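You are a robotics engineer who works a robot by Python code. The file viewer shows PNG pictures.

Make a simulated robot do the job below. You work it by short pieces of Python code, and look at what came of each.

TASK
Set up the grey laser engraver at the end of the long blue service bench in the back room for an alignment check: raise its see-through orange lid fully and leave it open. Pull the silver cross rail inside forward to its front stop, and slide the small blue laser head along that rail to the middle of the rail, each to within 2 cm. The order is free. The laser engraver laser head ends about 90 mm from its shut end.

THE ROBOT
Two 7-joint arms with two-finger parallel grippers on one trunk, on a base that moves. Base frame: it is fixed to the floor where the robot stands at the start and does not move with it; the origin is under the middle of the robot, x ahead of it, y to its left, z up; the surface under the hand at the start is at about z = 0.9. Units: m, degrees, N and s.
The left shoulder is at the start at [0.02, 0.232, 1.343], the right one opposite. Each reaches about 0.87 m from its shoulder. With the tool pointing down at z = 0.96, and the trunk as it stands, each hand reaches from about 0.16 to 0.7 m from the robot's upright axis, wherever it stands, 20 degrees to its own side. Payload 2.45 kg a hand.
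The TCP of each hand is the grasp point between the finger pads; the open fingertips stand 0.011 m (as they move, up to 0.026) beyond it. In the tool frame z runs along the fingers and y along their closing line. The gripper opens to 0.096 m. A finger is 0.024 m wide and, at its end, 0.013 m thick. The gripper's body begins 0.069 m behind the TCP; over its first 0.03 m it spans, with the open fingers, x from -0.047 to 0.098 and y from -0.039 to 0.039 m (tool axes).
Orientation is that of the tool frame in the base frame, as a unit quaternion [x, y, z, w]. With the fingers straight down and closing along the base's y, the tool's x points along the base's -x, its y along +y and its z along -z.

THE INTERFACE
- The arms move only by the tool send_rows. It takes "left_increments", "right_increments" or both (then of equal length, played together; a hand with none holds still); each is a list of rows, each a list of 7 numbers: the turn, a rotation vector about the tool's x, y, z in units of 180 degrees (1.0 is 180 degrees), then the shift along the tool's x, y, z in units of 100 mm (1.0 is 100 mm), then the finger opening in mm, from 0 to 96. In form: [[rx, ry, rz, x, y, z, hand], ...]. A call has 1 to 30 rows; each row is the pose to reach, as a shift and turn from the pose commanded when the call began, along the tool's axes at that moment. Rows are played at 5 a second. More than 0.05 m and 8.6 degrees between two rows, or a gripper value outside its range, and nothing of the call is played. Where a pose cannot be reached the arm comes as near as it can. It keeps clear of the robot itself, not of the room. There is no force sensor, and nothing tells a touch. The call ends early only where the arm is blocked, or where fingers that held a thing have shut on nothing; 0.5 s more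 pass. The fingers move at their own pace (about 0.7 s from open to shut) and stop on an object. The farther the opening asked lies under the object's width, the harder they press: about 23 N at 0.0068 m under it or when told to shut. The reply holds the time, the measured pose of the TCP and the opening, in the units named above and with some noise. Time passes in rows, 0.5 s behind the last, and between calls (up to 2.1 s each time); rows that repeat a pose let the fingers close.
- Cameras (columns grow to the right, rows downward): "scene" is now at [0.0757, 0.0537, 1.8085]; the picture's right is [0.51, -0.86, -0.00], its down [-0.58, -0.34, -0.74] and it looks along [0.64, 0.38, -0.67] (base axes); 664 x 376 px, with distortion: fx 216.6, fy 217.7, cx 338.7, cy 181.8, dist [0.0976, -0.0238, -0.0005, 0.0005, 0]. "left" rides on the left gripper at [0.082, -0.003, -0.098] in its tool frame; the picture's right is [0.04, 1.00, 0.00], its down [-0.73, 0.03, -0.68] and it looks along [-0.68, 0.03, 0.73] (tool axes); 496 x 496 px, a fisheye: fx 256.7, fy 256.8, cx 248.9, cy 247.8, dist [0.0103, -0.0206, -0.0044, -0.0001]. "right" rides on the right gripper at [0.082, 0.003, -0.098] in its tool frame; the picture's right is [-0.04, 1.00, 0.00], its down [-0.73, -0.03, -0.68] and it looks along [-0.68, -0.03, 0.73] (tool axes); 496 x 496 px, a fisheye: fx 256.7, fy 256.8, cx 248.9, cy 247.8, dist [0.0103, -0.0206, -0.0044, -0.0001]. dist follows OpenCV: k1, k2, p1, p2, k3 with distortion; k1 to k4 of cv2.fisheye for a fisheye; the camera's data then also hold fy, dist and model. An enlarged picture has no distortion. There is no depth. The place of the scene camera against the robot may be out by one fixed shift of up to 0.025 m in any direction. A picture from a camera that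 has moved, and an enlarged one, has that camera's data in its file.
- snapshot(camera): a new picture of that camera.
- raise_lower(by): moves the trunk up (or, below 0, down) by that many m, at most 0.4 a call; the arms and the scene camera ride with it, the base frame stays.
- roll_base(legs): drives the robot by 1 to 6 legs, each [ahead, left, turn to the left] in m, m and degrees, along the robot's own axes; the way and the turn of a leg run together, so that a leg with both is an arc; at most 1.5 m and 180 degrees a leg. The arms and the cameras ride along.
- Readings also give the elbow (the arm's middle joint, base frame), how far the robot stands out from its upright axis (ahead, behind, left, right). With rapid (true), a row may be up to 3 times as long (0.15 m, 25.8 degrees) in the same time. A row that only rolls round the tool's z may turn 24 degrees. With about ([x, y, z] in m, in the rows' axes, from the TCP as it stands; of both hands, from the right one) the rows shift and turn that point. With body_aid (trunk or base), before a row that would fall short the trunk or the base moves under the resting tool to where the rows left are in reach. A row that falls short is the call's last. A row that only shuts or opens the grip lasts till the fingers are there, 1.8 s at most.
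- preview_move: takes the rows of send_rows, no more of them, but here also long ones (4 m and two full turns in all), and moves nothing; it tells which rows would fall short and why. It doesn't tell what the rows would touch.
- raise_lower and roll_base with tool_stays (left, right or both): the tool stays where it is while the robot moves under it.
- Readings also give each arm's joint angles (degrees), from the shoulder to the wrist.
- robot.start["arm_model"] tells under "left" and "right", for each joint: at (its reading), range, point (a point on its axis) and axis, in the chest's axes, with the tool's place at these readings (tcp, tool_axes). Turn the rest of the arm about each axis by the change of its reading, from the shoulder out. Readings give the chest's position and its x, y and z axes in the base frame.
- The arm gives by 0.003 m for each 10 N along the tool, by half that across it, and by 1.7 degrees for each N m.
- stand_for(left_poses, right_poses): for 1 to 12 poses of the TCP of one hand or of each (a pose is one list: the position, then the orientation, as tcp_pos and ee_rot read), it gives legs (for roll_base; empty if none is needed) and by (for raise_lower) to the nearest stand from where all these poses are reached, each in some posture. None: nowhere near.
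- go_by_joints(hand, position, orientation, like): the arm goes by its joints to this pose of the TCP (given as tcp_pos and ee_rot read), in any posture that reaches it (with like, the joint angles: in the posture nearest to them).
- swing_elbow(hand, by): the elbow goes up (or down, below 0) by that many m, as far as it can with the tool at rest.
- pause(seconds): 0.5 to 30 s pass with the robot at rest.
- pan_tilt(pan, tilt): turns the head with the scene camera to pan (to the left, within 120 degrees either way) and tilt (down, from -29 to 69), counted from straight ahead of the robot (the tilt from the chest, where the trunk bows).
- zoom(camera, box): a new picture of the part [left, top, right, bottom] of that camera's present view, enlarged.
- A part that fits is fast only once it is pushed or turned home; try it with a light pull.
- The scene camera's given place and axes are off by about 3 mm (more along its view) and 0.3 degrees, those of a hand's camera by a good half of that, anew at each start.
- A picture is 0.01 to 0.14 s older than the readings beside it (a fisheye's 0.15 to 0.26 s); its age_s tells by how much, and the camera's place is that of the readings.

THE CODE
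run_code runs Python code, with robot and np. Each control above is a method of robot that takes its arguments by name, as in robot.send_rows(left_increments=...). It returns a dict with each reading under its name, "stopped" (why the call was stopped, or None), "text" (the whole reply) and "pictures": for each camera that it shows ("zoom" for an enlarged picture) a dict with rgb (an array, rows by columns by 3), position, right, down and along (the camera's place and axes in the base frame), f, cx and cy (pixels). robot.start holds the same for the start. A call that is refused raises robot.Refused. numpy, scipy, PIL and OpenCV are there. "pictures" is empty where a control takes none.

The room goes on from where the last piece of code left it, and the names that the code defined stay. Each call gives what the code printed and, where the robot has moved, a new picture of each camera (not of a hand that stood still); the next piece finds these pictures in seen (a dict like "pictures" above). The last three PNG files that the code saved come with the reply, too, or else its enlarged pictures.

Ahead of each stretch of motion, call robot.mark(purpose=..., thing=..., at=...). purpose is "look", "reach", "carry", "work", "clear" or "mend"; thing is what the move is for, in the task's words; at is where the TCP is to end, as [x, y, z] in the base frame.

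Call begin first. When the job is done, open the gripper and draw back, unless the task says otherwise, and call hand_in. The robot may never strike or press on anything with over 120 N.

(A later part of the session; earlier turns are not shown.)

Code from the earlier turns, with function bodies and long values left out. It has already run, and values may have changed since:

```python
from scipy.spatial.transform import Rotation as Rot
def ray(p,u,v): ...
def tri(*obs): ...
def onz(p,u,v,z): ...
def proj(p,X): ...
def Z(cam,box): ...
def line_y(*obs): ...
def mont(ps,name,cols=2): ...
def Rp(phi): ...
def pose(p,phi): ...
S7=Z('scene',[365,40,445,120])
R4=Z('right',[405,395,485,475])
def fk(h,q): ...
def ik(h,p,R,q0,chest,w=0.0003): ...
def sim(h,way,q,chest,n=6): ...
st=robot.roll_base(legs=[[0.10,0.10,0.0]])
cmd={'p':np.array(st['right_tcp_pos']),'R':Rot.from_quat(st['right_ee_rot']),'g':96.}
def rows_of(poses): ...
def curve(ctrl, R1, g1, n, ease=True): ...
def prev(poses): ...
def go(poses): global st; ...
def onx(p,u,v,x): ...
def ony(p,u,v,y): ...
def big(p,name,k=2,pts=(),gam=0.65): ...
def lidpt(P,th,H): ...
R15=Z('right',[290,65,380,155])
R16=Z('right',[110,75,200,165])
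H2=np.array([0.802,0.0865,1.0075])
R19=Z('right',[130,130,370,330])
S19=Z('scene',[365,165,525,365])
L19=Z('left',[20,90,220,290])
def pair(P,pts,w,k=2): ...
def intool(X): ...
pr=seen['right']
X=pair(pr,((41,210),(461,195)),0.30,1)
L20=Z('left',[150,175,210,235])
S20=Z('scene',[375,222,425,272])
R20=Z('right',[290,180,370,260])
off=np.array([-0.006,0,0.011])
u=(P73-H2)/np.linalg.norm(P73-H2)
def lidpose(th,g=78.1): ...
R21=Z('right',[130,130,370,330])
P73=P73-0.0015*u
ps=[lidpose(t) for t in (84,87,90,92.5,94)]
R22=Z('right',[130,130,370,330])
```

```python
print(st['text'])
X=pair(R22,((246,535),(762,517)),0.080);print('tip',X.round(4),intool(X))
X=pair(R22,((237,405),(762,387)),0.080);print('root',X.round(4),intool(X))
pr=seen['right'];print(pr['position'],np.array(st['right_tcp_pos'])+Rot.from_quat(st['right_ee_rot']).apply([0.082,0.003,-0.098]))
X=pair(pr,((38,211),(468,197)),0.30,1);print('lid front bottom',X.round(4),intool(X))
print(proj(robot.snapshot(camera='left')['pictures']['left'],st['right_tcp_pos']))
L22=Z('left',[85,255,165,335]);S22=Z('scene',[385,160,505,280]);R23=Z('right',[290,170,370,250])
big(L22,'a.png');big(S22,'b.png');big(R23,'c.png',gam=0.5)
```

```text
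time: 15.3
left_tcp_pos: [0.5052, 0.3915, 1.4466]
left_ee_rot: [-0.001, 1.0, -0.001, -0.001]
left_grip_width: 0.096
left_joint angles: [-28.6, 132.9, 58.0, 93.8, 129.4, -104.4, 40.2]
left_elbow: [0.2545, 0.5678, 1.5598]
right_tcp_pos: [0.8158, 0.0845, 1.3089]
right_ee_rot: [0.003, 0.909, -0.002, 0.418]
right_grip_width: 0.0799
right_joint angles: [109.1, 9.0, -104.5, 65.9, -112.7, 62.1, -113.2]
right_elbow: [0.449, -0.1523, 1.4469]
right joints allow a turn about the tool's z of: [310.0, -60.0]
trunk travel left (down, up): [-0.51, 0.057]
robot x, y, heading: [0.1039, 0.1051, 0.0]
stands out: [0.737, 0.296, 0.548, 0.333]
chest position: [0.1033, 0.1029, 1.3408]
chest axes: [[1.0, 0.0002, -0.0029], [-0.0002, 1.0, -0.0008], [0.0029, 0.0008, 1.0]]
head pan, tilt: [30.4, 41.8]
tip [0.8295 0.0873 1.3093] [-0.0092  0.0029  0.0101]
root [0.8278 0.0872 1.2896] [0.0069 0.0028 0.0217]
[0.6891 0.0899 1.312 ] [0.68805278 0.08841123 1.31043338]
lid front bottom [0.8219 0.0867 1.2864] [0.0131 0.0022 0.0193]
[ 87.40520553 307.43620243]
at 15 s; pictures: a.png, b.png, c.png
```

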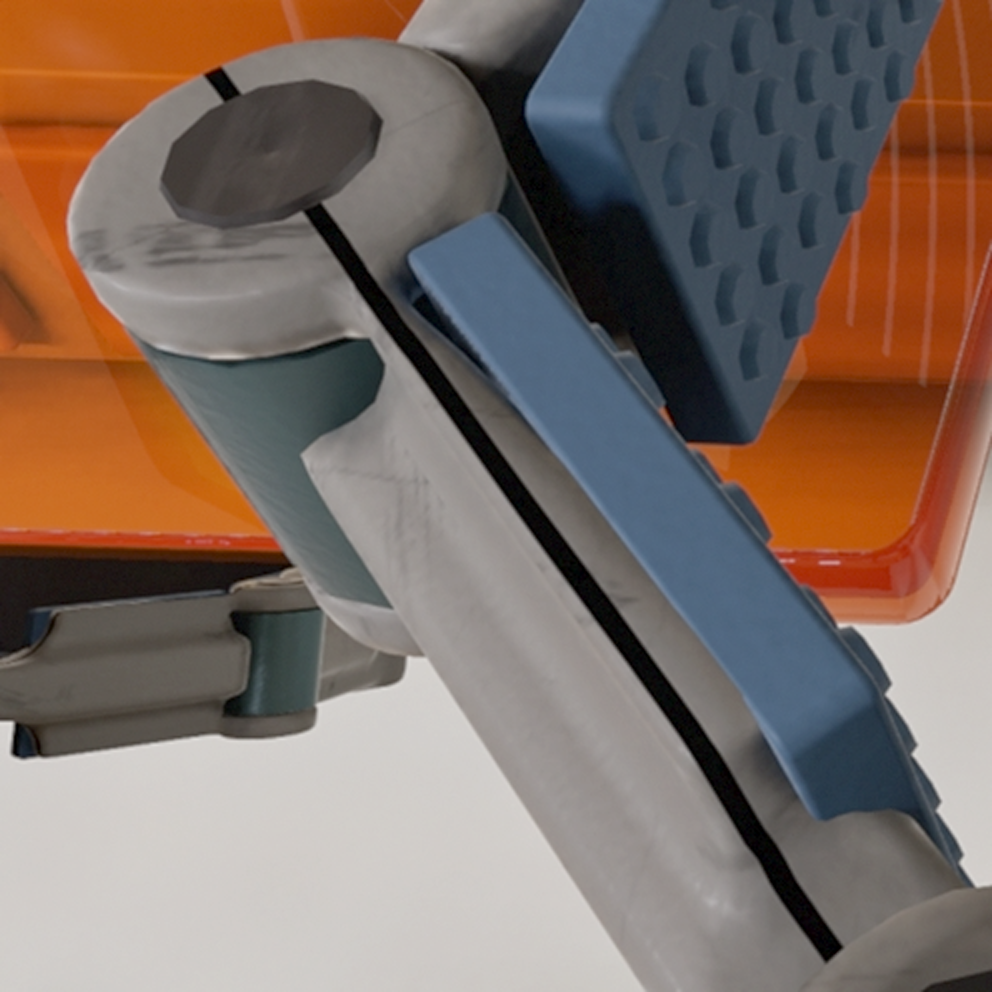

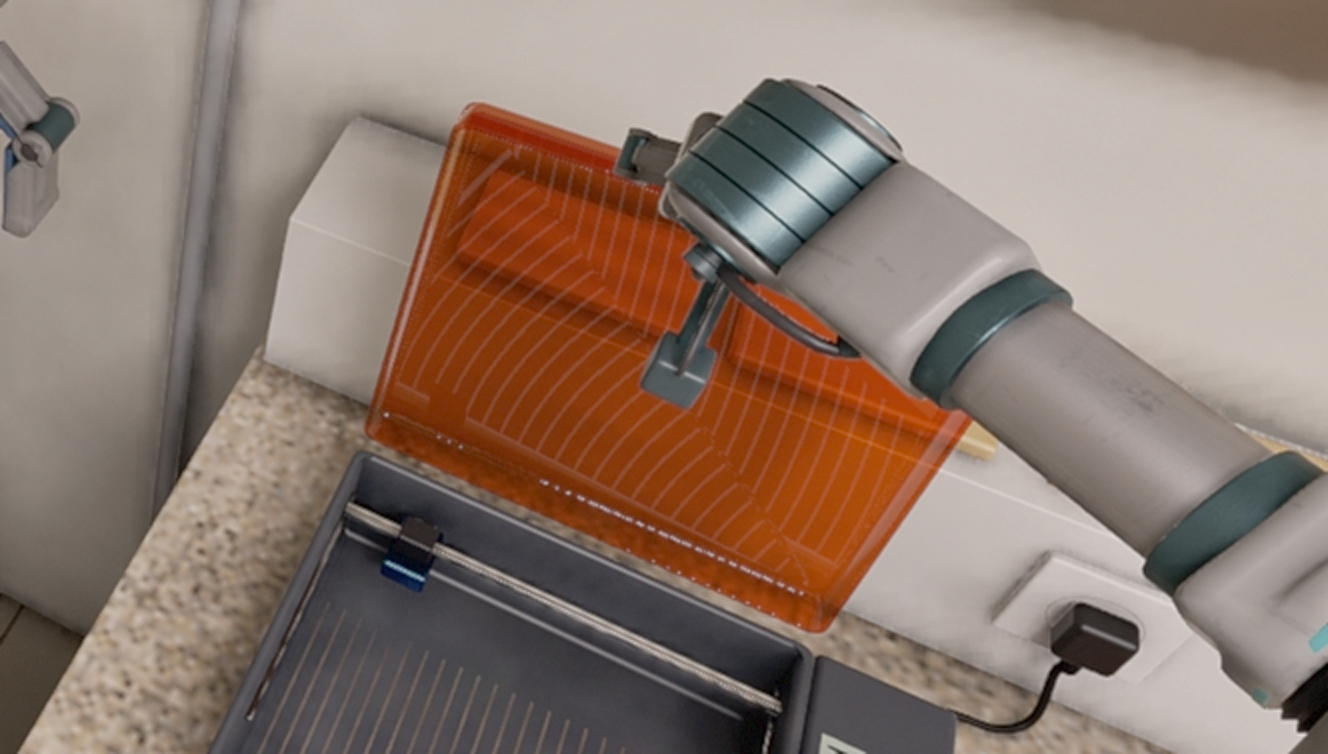

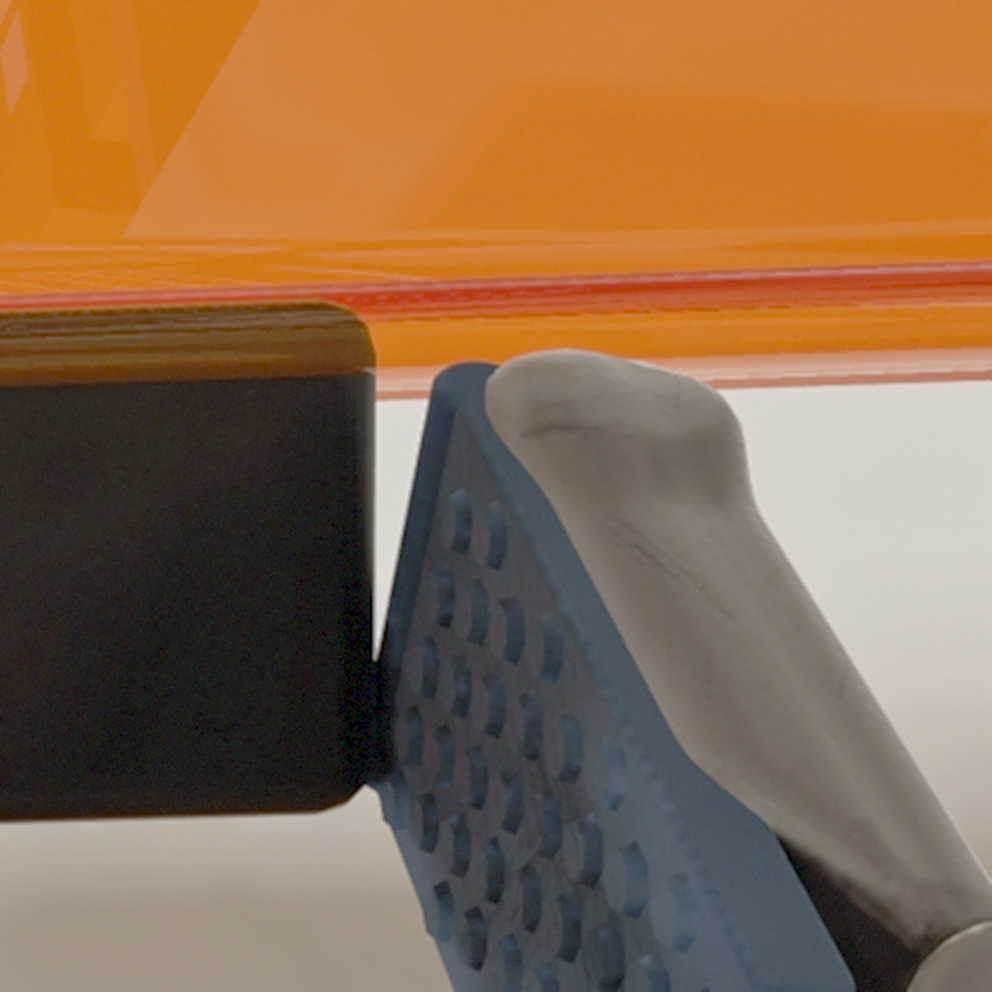

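```python
La=Z('left',[120,195,240,315]);Sa=Z('scene',[385,160,465,240])
ps=[lidpose(94.5),lidpose(95)]
robot.mark(purpose='work',thing='orange lid',at=list(map(float,ps[-1][0])))
go(ps);print(st['chest position'],st['chest axes'])
Lb=Z('left',[120,195,240,315]);Sb=Z('scene',[385,160,465,240]);R24=Z('right',[130,130,370,330])
print(R22['position'],R24['position'],La['position'],Lb['position'])
mont([La,Lb],'a.png');mont([Sa,Sb],'b.png');big(R24,'c.png')
```

```text
stopped None t 15.9 tcp [0.8233, 0.0853, 1.3104] err mm [-3.8 -1.2  4.1] rot err [-0.06  0.2  -0.15] grip 0.0799 [108.7, 8.3, -104.4, 63.9, -112.7, 61.3, -114.3] elbow [0.4498, -0.1493, 1.448]
[0.1045, 0.1025, 1.3415] [[1.0, 0.0002, -0.0038], [-0.0002, 1.0, -0.0007], [0.0038, 0.0007, 1.0]]
[0.6891 0.0899 1.312 ] [0.6964 0.088  1.3104] [0.4236 0.3891 1.544 ] [0.4235 0.3893 1.5429]
at 16 s; pictures: scene, right, a.png, b.png, c.png
```

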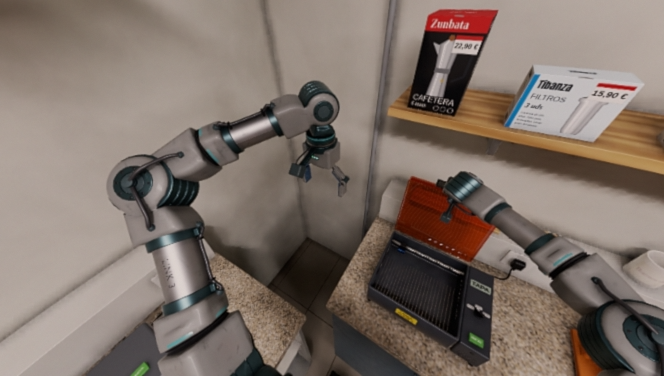

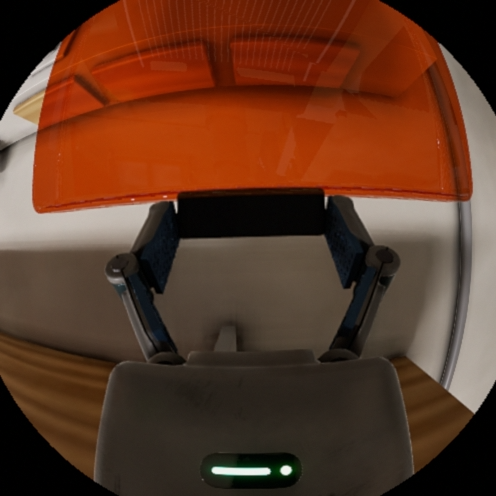

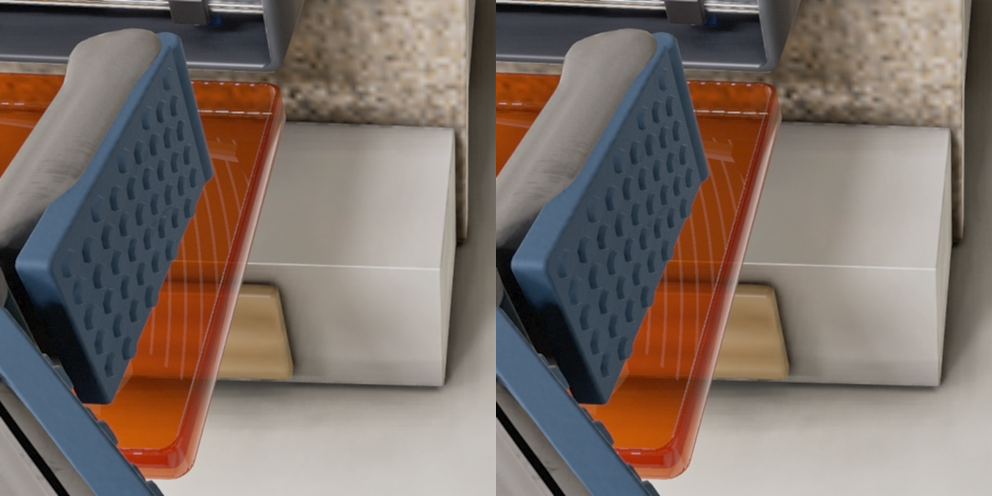

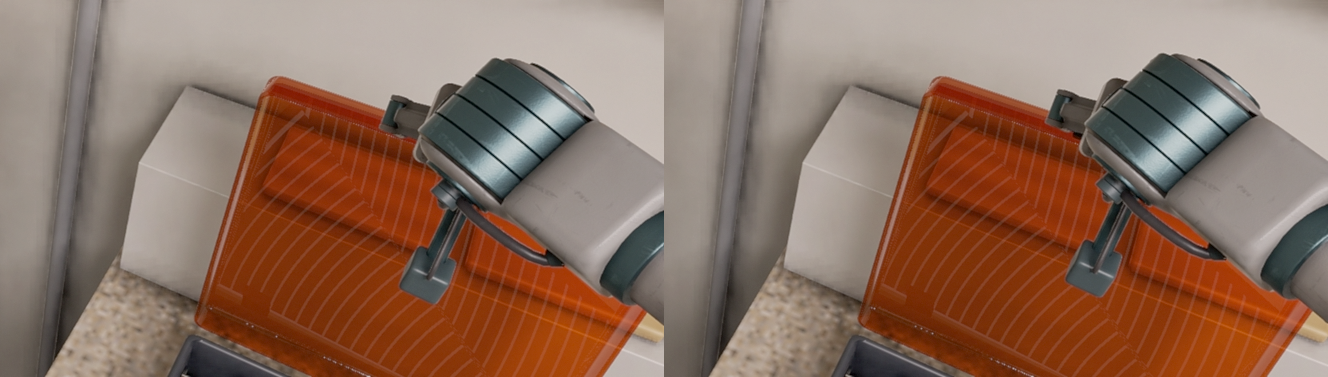

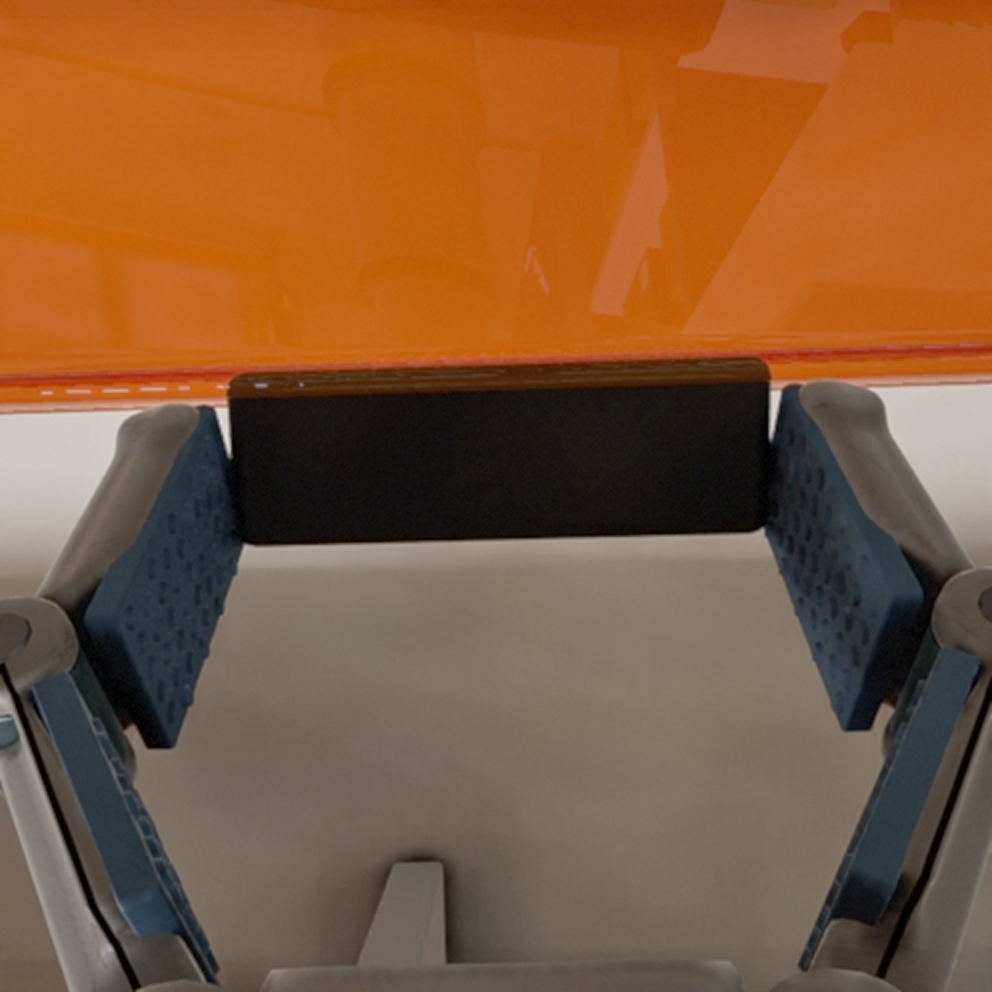

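```python
print('blue top front y-',tri((R15,78,211),(L20,122/2,169/2),(S20,740/2,458/2)))
print('blue top front y+',tri((R15,159,209),(L20,295/2,177/2),(S20,638/2,413/2)))
print('blue bottom front y-',tri((R15,81,168),(L20,148/2,121/2),(S20,725/2,488/2)))
print('blue bottom front y+',tri((R15,156,165),(L20,314/2,128/2),(S20,627/2,441/2)))
print('black top front y-',tri((R15,79,283),(L20,124/2,287/2),(S20,752/2,387/2)))
print('black top front y+',tri((R15,143,280),(L20,266/2,293/2),(S20,668/2,349/2)))
print('black top back y-',tri((R15,73,309),(L20,143/2,383/2),(S20,773/2,335/2)))
print('black top back y+',tri((R15,132,307),(L20,281/2,389/2),(S20,692/2,299/2)))
print('rail',line_y((R15,40,274),(L20,30,303/2),(S20,850/2,424/2)))
print('guide front end y-',ony(L19,507/2,437/2,-0.053),'y+',ony(S22,250/2,718/2,0.226),onz(S22,250/2,718/2,0.985),onz(S19,706/2,587/2,0.985),onz(L19,507/2,437/2,0.985))
print('rail ends',onz(S22,345/2,507/2,0.988),onz(S22,781/2,708/2,0.988),onz(R16,281,250,0.988),onz(R15,229,267,0.988))
print('front wall inner',onz(L19,325,360/2,1.006),onz(S19,550/2,567/2,1.006))
```

```text
blue top front y- (array([0.7319, 0.1631, 0.984 ]), [0.0042, 0.0029, 0.0014])
blue top front y+ (array([0.7308, 0.192 , 0.9854]), [0.004, 0.0026, 0.0018])
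blue bottom front y- (array([0.7303, 0.164 , 0.97  ]), [0.004, 0.0027, 0.0013])
blue bottom front y+ (array([0.7306, 0.1917, 0.9699]), [0.0043, 0.0027, 0.0016])
black top front y- (array([0.7424, 0.1661, 1.0032]), [0.0054, 0.0031, 0.0025])
black top front y+ (array([0.7418, 0.1897, 1.0039]), [0.0049, 0.0027, 0.0024])
black top back y- (array([0.7594, 0.1664, 1.0043]), [0.0043, 0.0026, 0.0018])
black top back y+ (array([0.7589, 0.1895, 1.005 ]), [0.004, 0.0024, 0.0018])
rail [0.74412461 1.00190615]
guide front end y- [ 0.5844 -0.053   0.9761] y+ [0.5786 0.226  0.9982] [0.5852 0.2272 0.985 ] [ 0.5821 -0.0436  0.985 ] [ 0.582 -0.046  0.985]
rail ends [0.7529 0.229  0.988 ] [ 0.7522 -0.0484  0.988 ] [ 0.7635 -0.0557  0.988 ] [0.77   0.2293 0.988 ]
front wall inner [0.5215 0.0989 1.006 ] [0.5212 0.0778 1.006 ]
at 16 s; pictures: none, as the robot has not moved
```

```python
p0=cmd['p'].copy();R0=cmd['R']
Gh=np.array([0.732,0.177,0.988]);z70=Rp(70).apply([0,0,1]);preh=Gh-0.055*z70
ctrl=[p0,p0+[-0.05,0,0.045],np.array([0.66,0.11,1.30]),np.array([0.68,0.177,1.14]),preh]
def bez(P,s):
    Q=list(P)
    while len(Q)>1: Q=[a*(1-s)+b*s for a,b in zip(Q[:-1],Q[1:])]
    return Q[0]
sm=lambda t:(lambda t:3*t*t-2*t**3)(min(1,max(0,t)))
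ps=[(p0,R0,90)]
n=16
for i in range(1,n+1):
    t=i/n;s=0.5*t+0.5*sm(t)
    ps.append((bez(ctrl,s),Rp(40+30*sm((s-0.15)/0.85)),90-48*sm((s-0.3)/0.6)))
for p,R,g in ps: print(p.round(3),round(g))
txt=robot.preview_move(right_increments=rows_of(ps+[(Gh,Rp(70),42),(np.array([0.55,0.087,0.988]),Rp(70),42)]))['text'];print(txt)
if 'every row is in reach' in txt:
    robot.mark(purpose='clear',thing='orange lid',at=list(map(float,p0)))
    go(ps[:1])
    robot.mark(purpose='reach',thing='blue laser head',at=list(map(float,preh)))
    go(ps[1:])
    R25=Z('right',[170,110,330,270]);big(R25,'a.png')
    L25=Z('left',[120,195,240,315]);mont([Lb,L25],'b.png')
```

```text
[0.827 0.086 1.306] 90
[0.819 0.087 1.312] 90
[0.808 0.088 1.317] 90
[0.793 0.089 1.32 ] 90
[0.776 0.093 1.319] 90
[0.758 0.098 1.312] 90
[0.739 0.105 1.3  ] 89
[0.722 0.113 1.281] 85
[0.708 0.124 1.257] 78
[0.698 0.134 1.228] 69
[0.693 0.145 1.196] 60
[0.691 0.155 1.163] 52
[0.693 0.164 1.131] 46
[0.697 0.17  1.101] 43
[0.703 0.174 1.076] 42
[0.708 0.176 1.055] 42
[0.713 0.177 1.04 ] 42
every row is in reach
stopped None t 16.7 tcp [0.8279, 0.0874, 1.307] err mm [0.8 0.9 0.7] rot err [-0.01  0.2  -0.26] grip 0.0903 [108.4, 8.1, -104.5, 63.4, -112.9, 60.9, -114.2] elbow [0.4485, -0.1469, 1.4426]
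stopped None t 20.9 tcp [0.7154, 0.1748, 1.0403] err mm [ 2.2 -2.2  0.6] rot err [-0.09 -0.04 -0.13] grip 0.042 [87.7, -3.9, -107.2, 57.0, -101.9, 65.4, -112.9] elbow [0.4605, -0.0798, 1.3225]
at 21 s; pictures: scene, right, a.png, b.png
```

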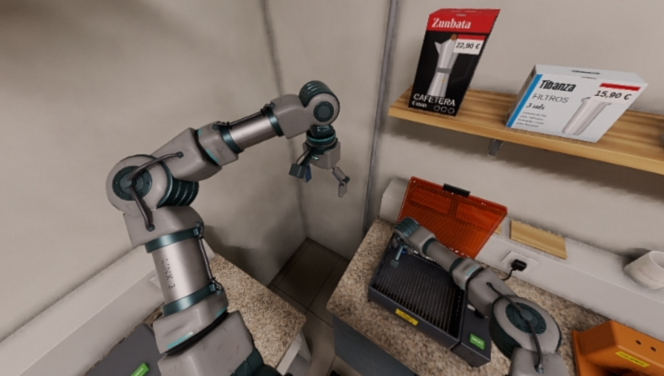

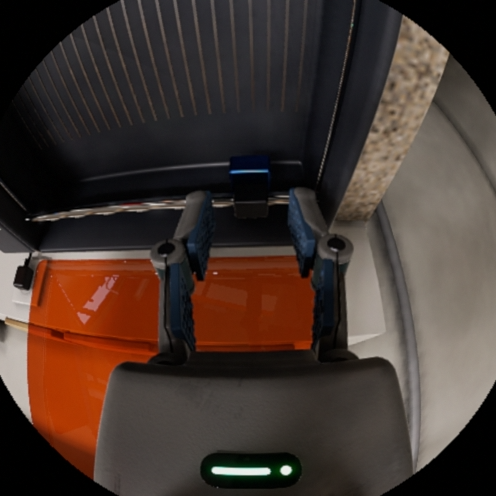

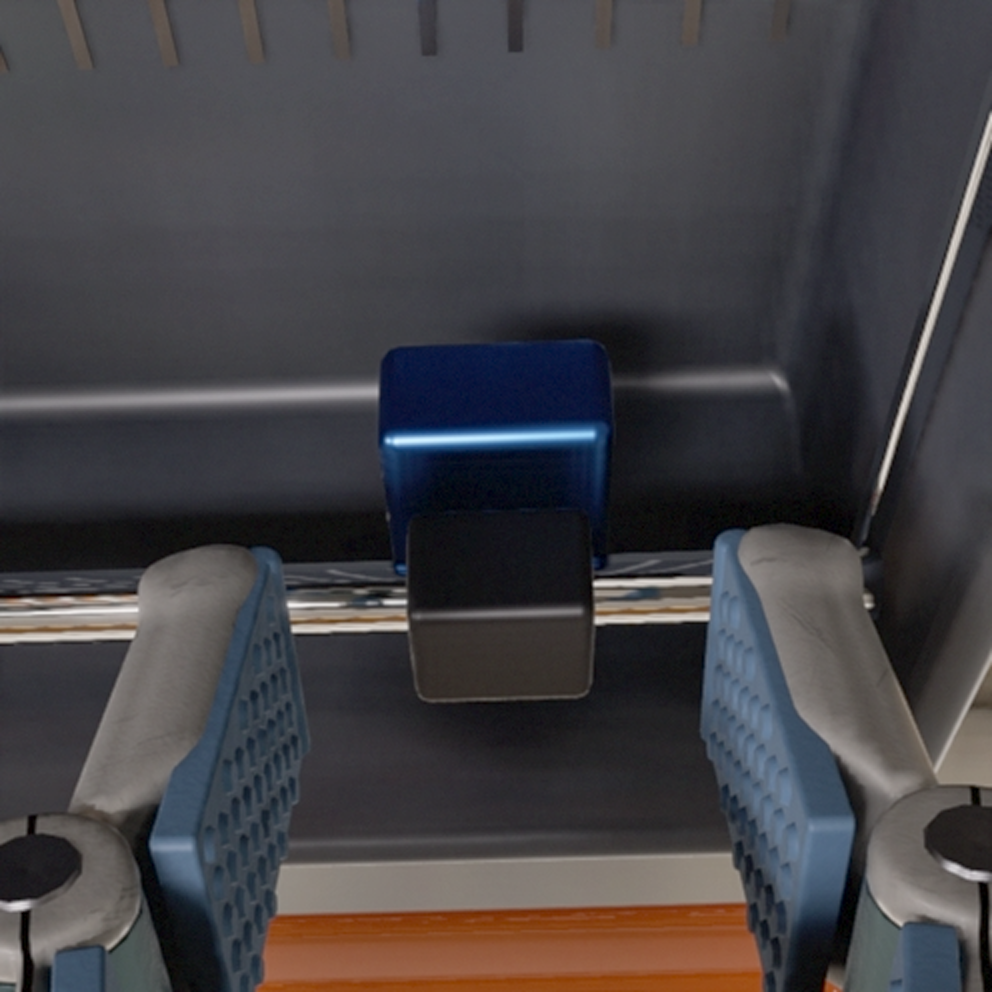

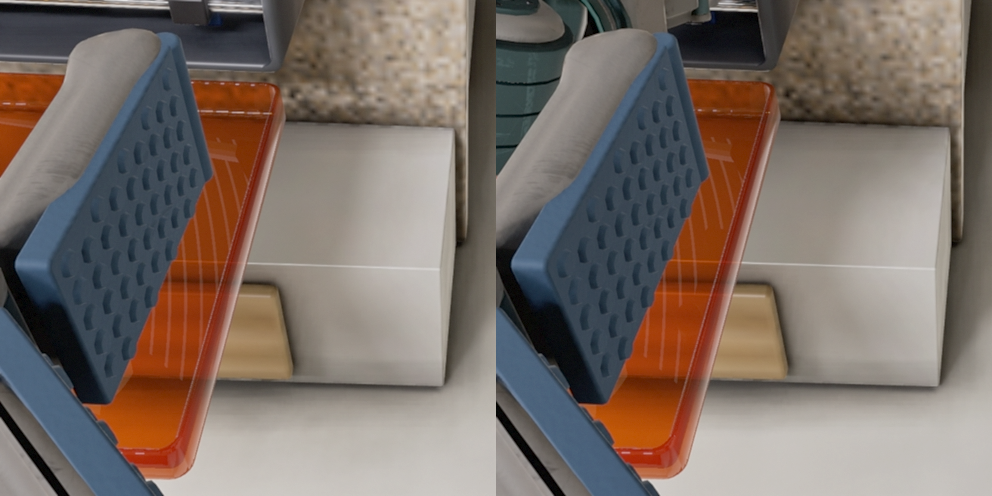

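```python
print('blue top front y-',tri((R25,381/2,441/2),(L20,122/2,169/2),(S20,740/2,458/2)))
print('blue top front y+',tri((R25,612/2,432/2),(L20,295/2,177/2),(S20,638/2,413/2)))
print('blue bottom front y-',tri((R25,384/2,351/2),(L20,148/2,121/2),(S20,725/2,488/2)))
print('black top front y-',tri((R25,407/2,615/2),(L20,124/2,287/2),(S20,752/2,387/2)))
print('black top front y+',tri((R25,593/2,608/2),(L20,266/2,293/2),(S20,668/2,349/2)))
print('black top back y+',tri((R25,590/2,694/2),(L20,281/2,389/2),(S20,692/2,299/2)))
print('rail',line_y((R25,175,597/2),(L20,30,303/2),(S20,850/2,424/2)))
for w in (0.028,0.03): print(w,pair(R25,((379,441),(614,432)),w))
print(pair(R25,((406,615),(595,608)),0.024))
X=pair(R25,((281,552),(718,536)),0.042);print('pad corner',intool(X))
X=pair(R25,((311,748),(700,733)),0.042);print('pad corner',intool(X))
R26=Z('right',[5,185,75,255]);big(R26,'a.png');print(R25['position'],st['chest axes'])
print('rail y+ end',onz(R25,874/2,585/2,0.99))
```

```text
blue top front y- (array([0.7328, 0.1633, 0.9799]), [0.0015, 0.001, 0.0008])
blue top front y+ (array([0.7335, 0.1917, 0.9787]), [0.0015, 0.0006, 0.0009])
blue bottom front y- (array([0.7313, 0.1638, 0.966 ]), [0.0019, 0.0012, 0.001])
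black top front y- (array([0.7435, 0.1664, 0.9985]), [0.0021, 0.0009, 0.0013])
black top front y+ (array([0.7443, 0.1896, 0.9975]), [0.0022, 0.0005, 0.0017])
black top back y+ (array([0.7616, 0.1892, 0.9989]), [0.0018, 0.0005, 0.0014])
rail [0.75247504 0.98879765]
0.028 [0.72865    0.1761015  0.98443741]
0.03 [0.737475   0.17591589 0.97586151]
[0.74690498 0.17581372 0.99630929]
pad corner [0.0136 0.0017 0.02  ]
pad corner [-0.0103  0.0016  0.0202]
[0.6051 0.1787 1.1045] [[1.0, 0.0003, -0.0057], [-0.0003, 1.0, -0.0025], [0.0057, 0.0025, 1.0]]
rail y+ end [0.7523 0.2248 0.99  ]
at 21 s; pictures: a.png
```

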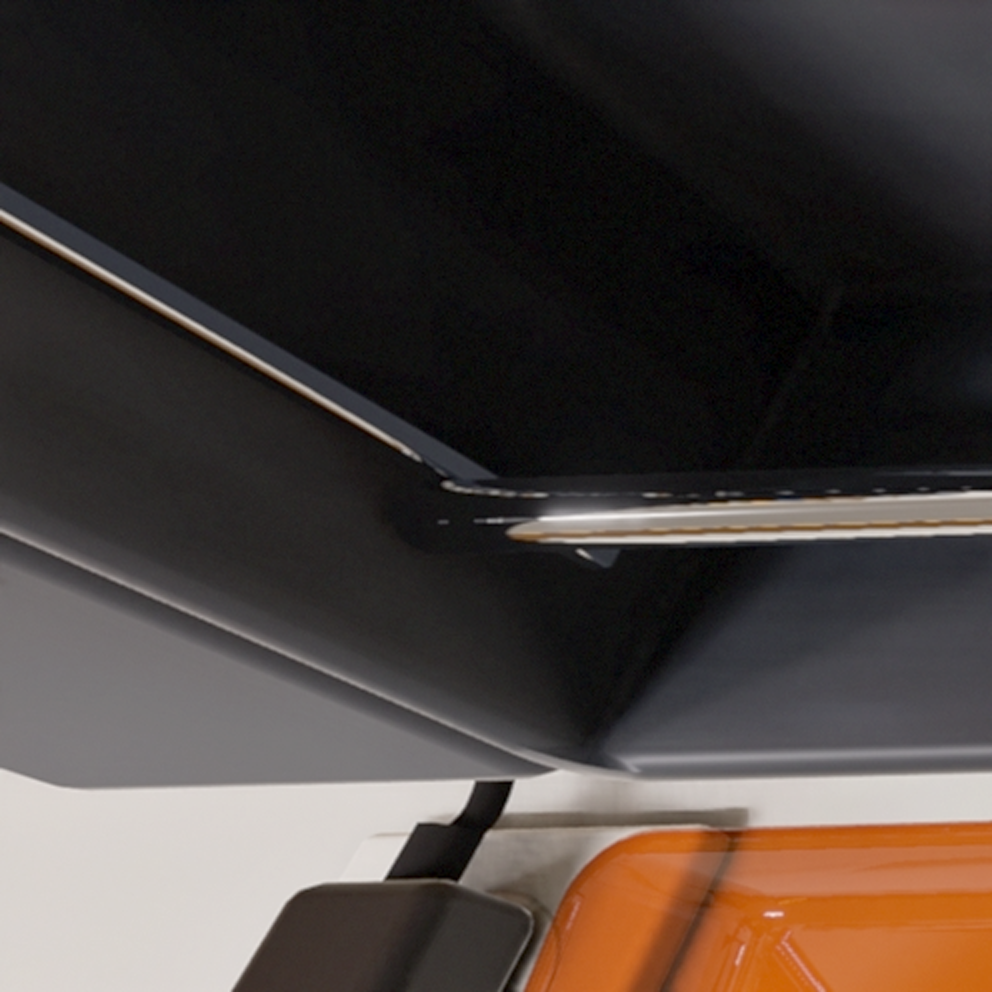

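```python
print('guide back end',onz(R26,610/2,560/2,0.982),ony(R26,610/2,560/2,-0.048),'rail y- end',onz(R26,470/2,505/2,0.989),onx(R26,470/2,505/2,0.7525))
Gh=np.array([0.731,0.1765,0.9865])
robot.mark(purpose='reach',thing='blue laser head',at=list(map(float,Gh)))
go(curve([Gh],Rp(70),42,4)+[(Gh,Rp(70),22)])
R27=Z('right',[170,110,330,270]);big(R27,'a.png')
L27=Z('left',[140,155,210,225]);big(L27,'b.png')
```

```text
guide back end [ 0.7714 -0.0523  0.982 ] [ 0.7683 -0.048   0.9843] rail y- end [ 0.749  -0.0447  0.989 ] [ 0.7525 -0.0501  0.9862]
stopped None t 23.1 tcp [0.7329, 0.1757, 0.9872] err mm [ 1.9 -0.8  0.7] rot err [-0.3   0.19 -0.29] grip 0.0299 [80.7, -9.6, -108.1, 41.7, -101.9, 60.9, -120.6] elbow [0.4484, -0.0445, 1.279]
at 23 s; pictures: scene, right, a.png, b.png
```

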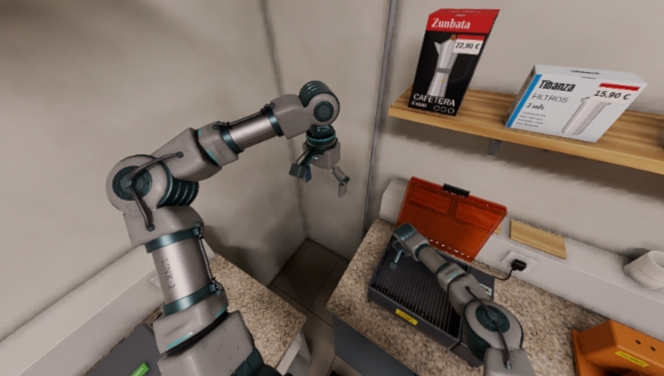

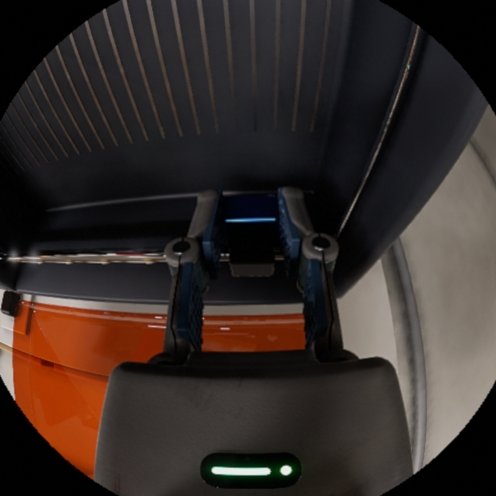

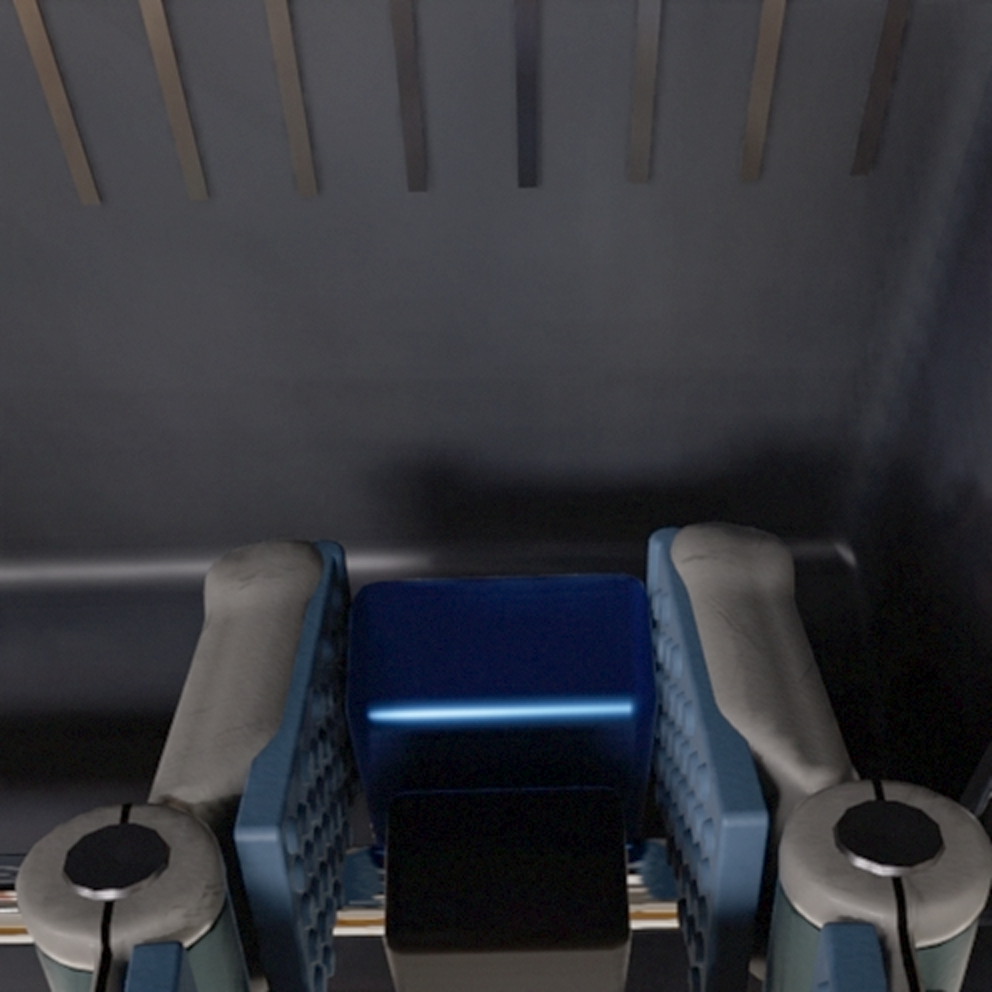

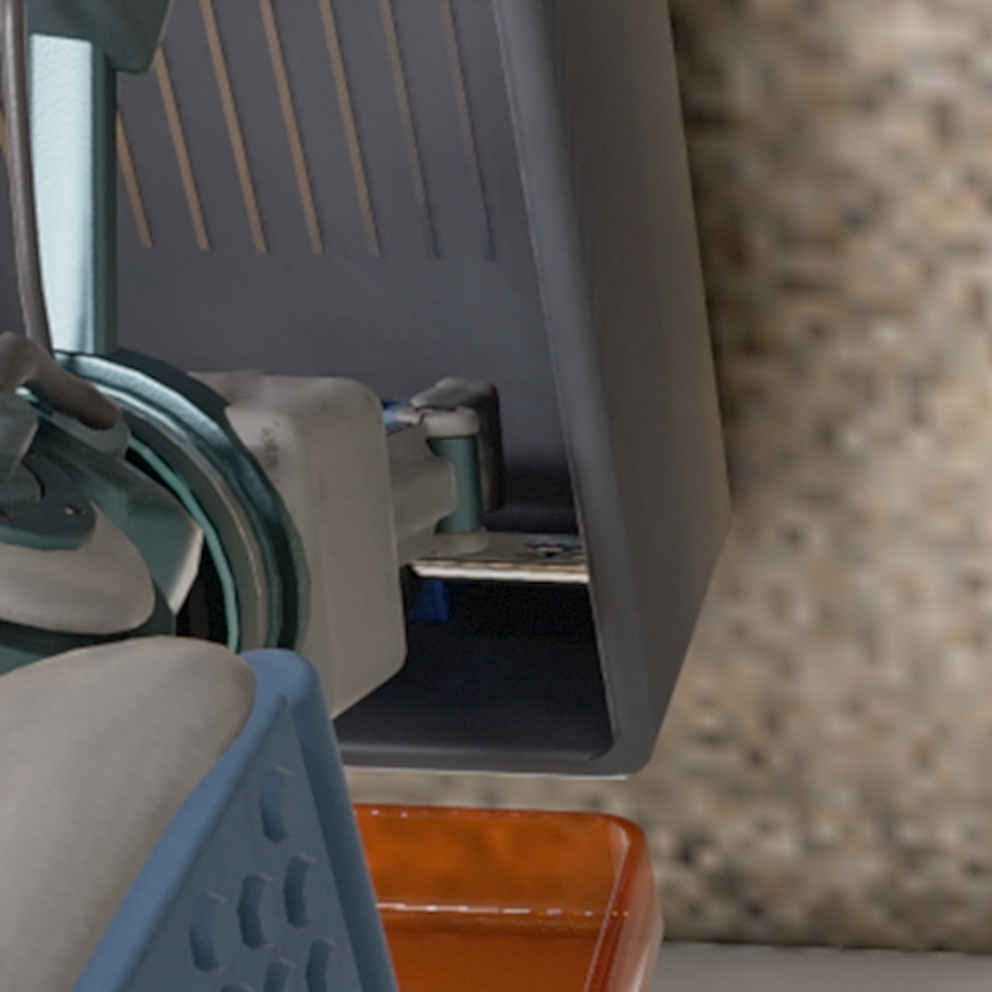

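```python
E=np.array([0.596,0.0865,0.9868])
robot.mark(purpose='work',thing='blue laser head and silver cross rail',at=list(map(float,E)))
go(curve([[0.70,0.0865,0.9868],E],Rp(70),22,14));print(st['chest position'],st['chest axes'])
R28=Z('right',[170,110,330,270]);big(R28,'a.png')
L28=Z('left',[50,80,200,230]);big(L28,'b.png')
S28=Z('scene',[360,225,500,365]);big(S28,'c.png')
```

```text
stopped None t 26.3 tcp [0.5956, 0.0842, 0.9869] err mm [-0.4 -2.3  0.1] rot err [-0.17  0.08 -0.38] grip 0.0299 [89.2, 15.2, -115.9, 97.5, -117.2, 64.0, -86.1] elbow [0.461, -0.1926, 1.3256]
[0.1067, 0.1042, 1.3423] [[1.0, 0.0003, -0.0059], [-0.0003, 1.0, -0.0016], [0.0059, 0.0016, 1.0]]
at 26 s; pictures: scene, right, a.png, b.png, c.png
```

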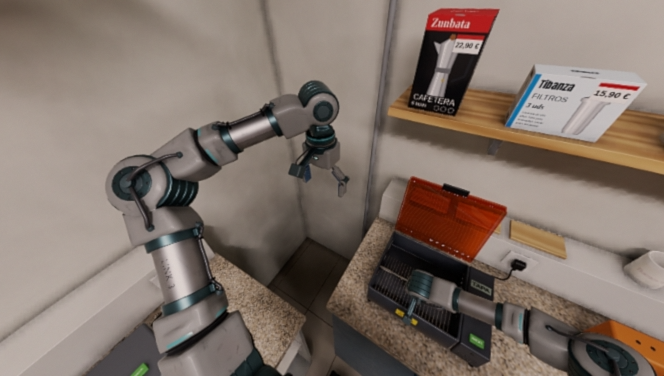

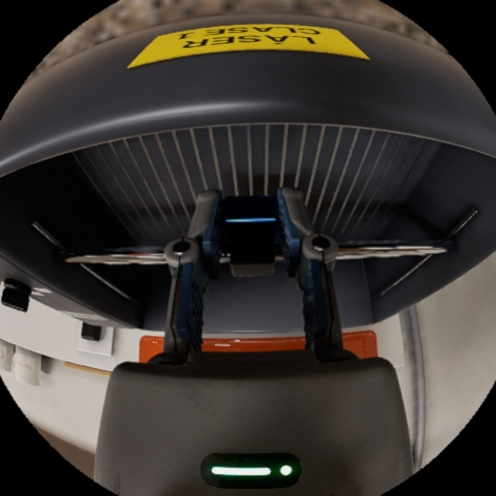

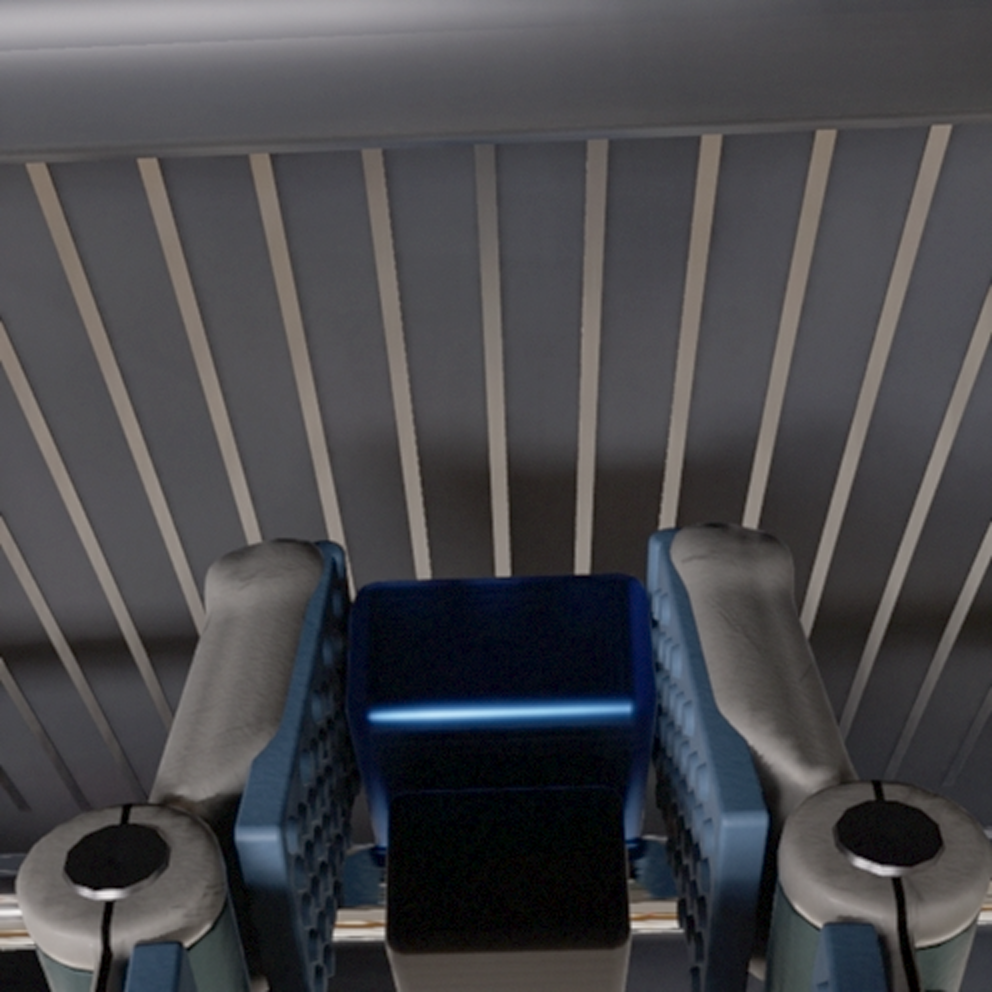

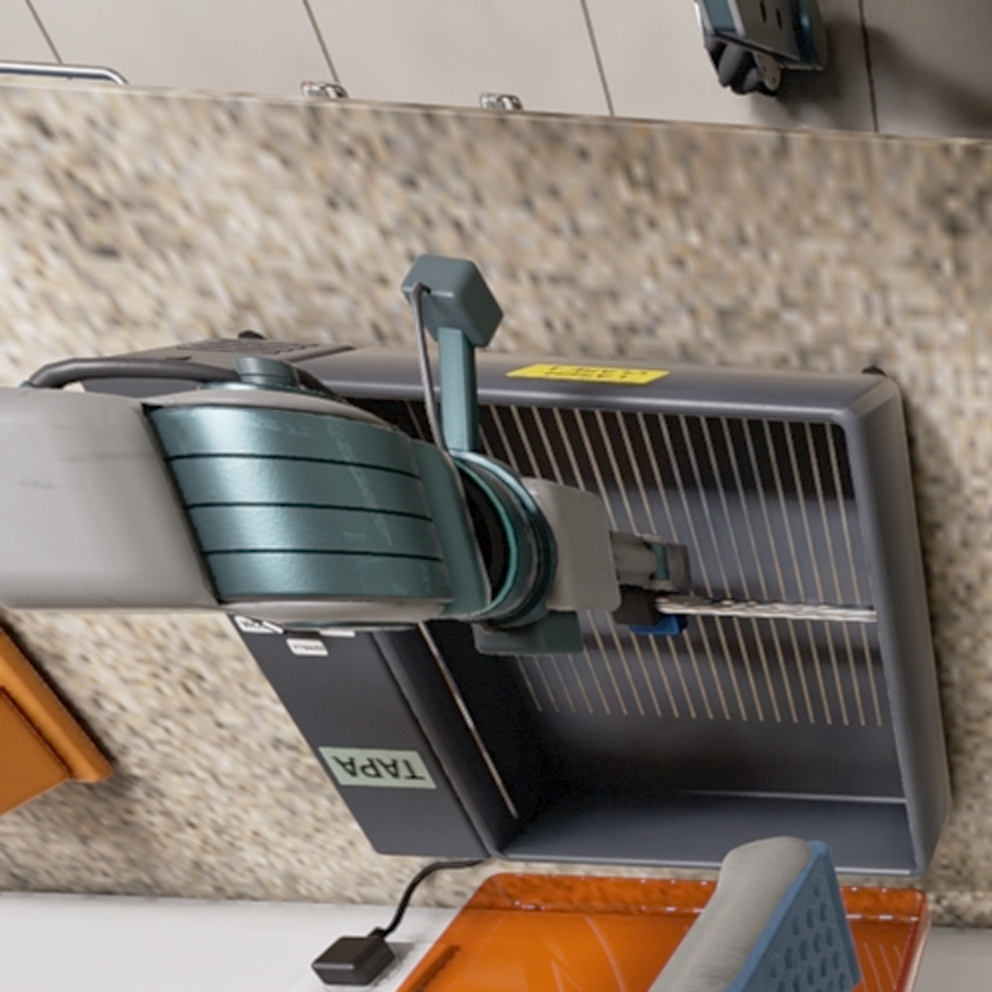

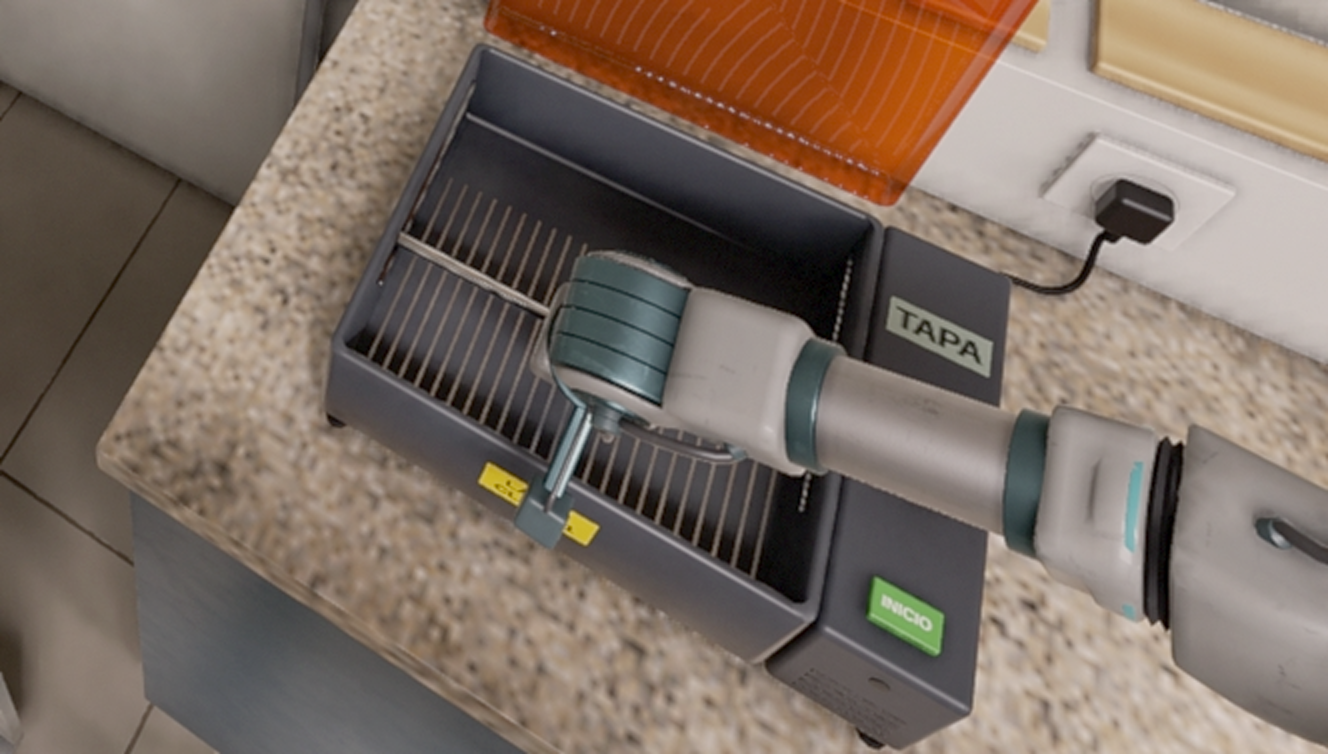

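```python
Ra=Z('right',[410,180,490,280]);La=Z('left',[120,110,190,180])
E=np.array([0.576,0.0878,0.9868])
robot.mark(purpose='work',thing='silver cross rail',at=list(map(float,E)))
go([(p,R,26.5) for p,R,g in curve([E],Rp(70),26.5,4)]);print(st['chest position'],st['chest axes'])
R29=Z('right',[170,110,330,270]);mont([R28,R29],'a.png')
Rb=Z('right',[410,180,490,280]);Lb2=Z('left',[120,110,190,180]);mont([Ra,Rb],'b.png');mont([La,Lb2],'c.png')
```

```text
stopped None t 27.4 tcp [0.5816, 0.0868, 0.9863] err mm [ 5.6 -1.  -0.5] rot err [-0.19 -0.39 -0.27] grip 0.0299 [89.3, 15.6, -116.1, 101.0, -119.1, 65.3, -82.8] elbow [0.458, -0.1954, 1.3247]
[0.1088, 0.1032, 1.3409] [[1.0, 0.0003, -0.0076], [-0.0003, 1.0, -0.0015], [0.0076, 0.0015, 1.0]]
at 27 s; pictures: scene, right, a.png, b.png, c.png
```

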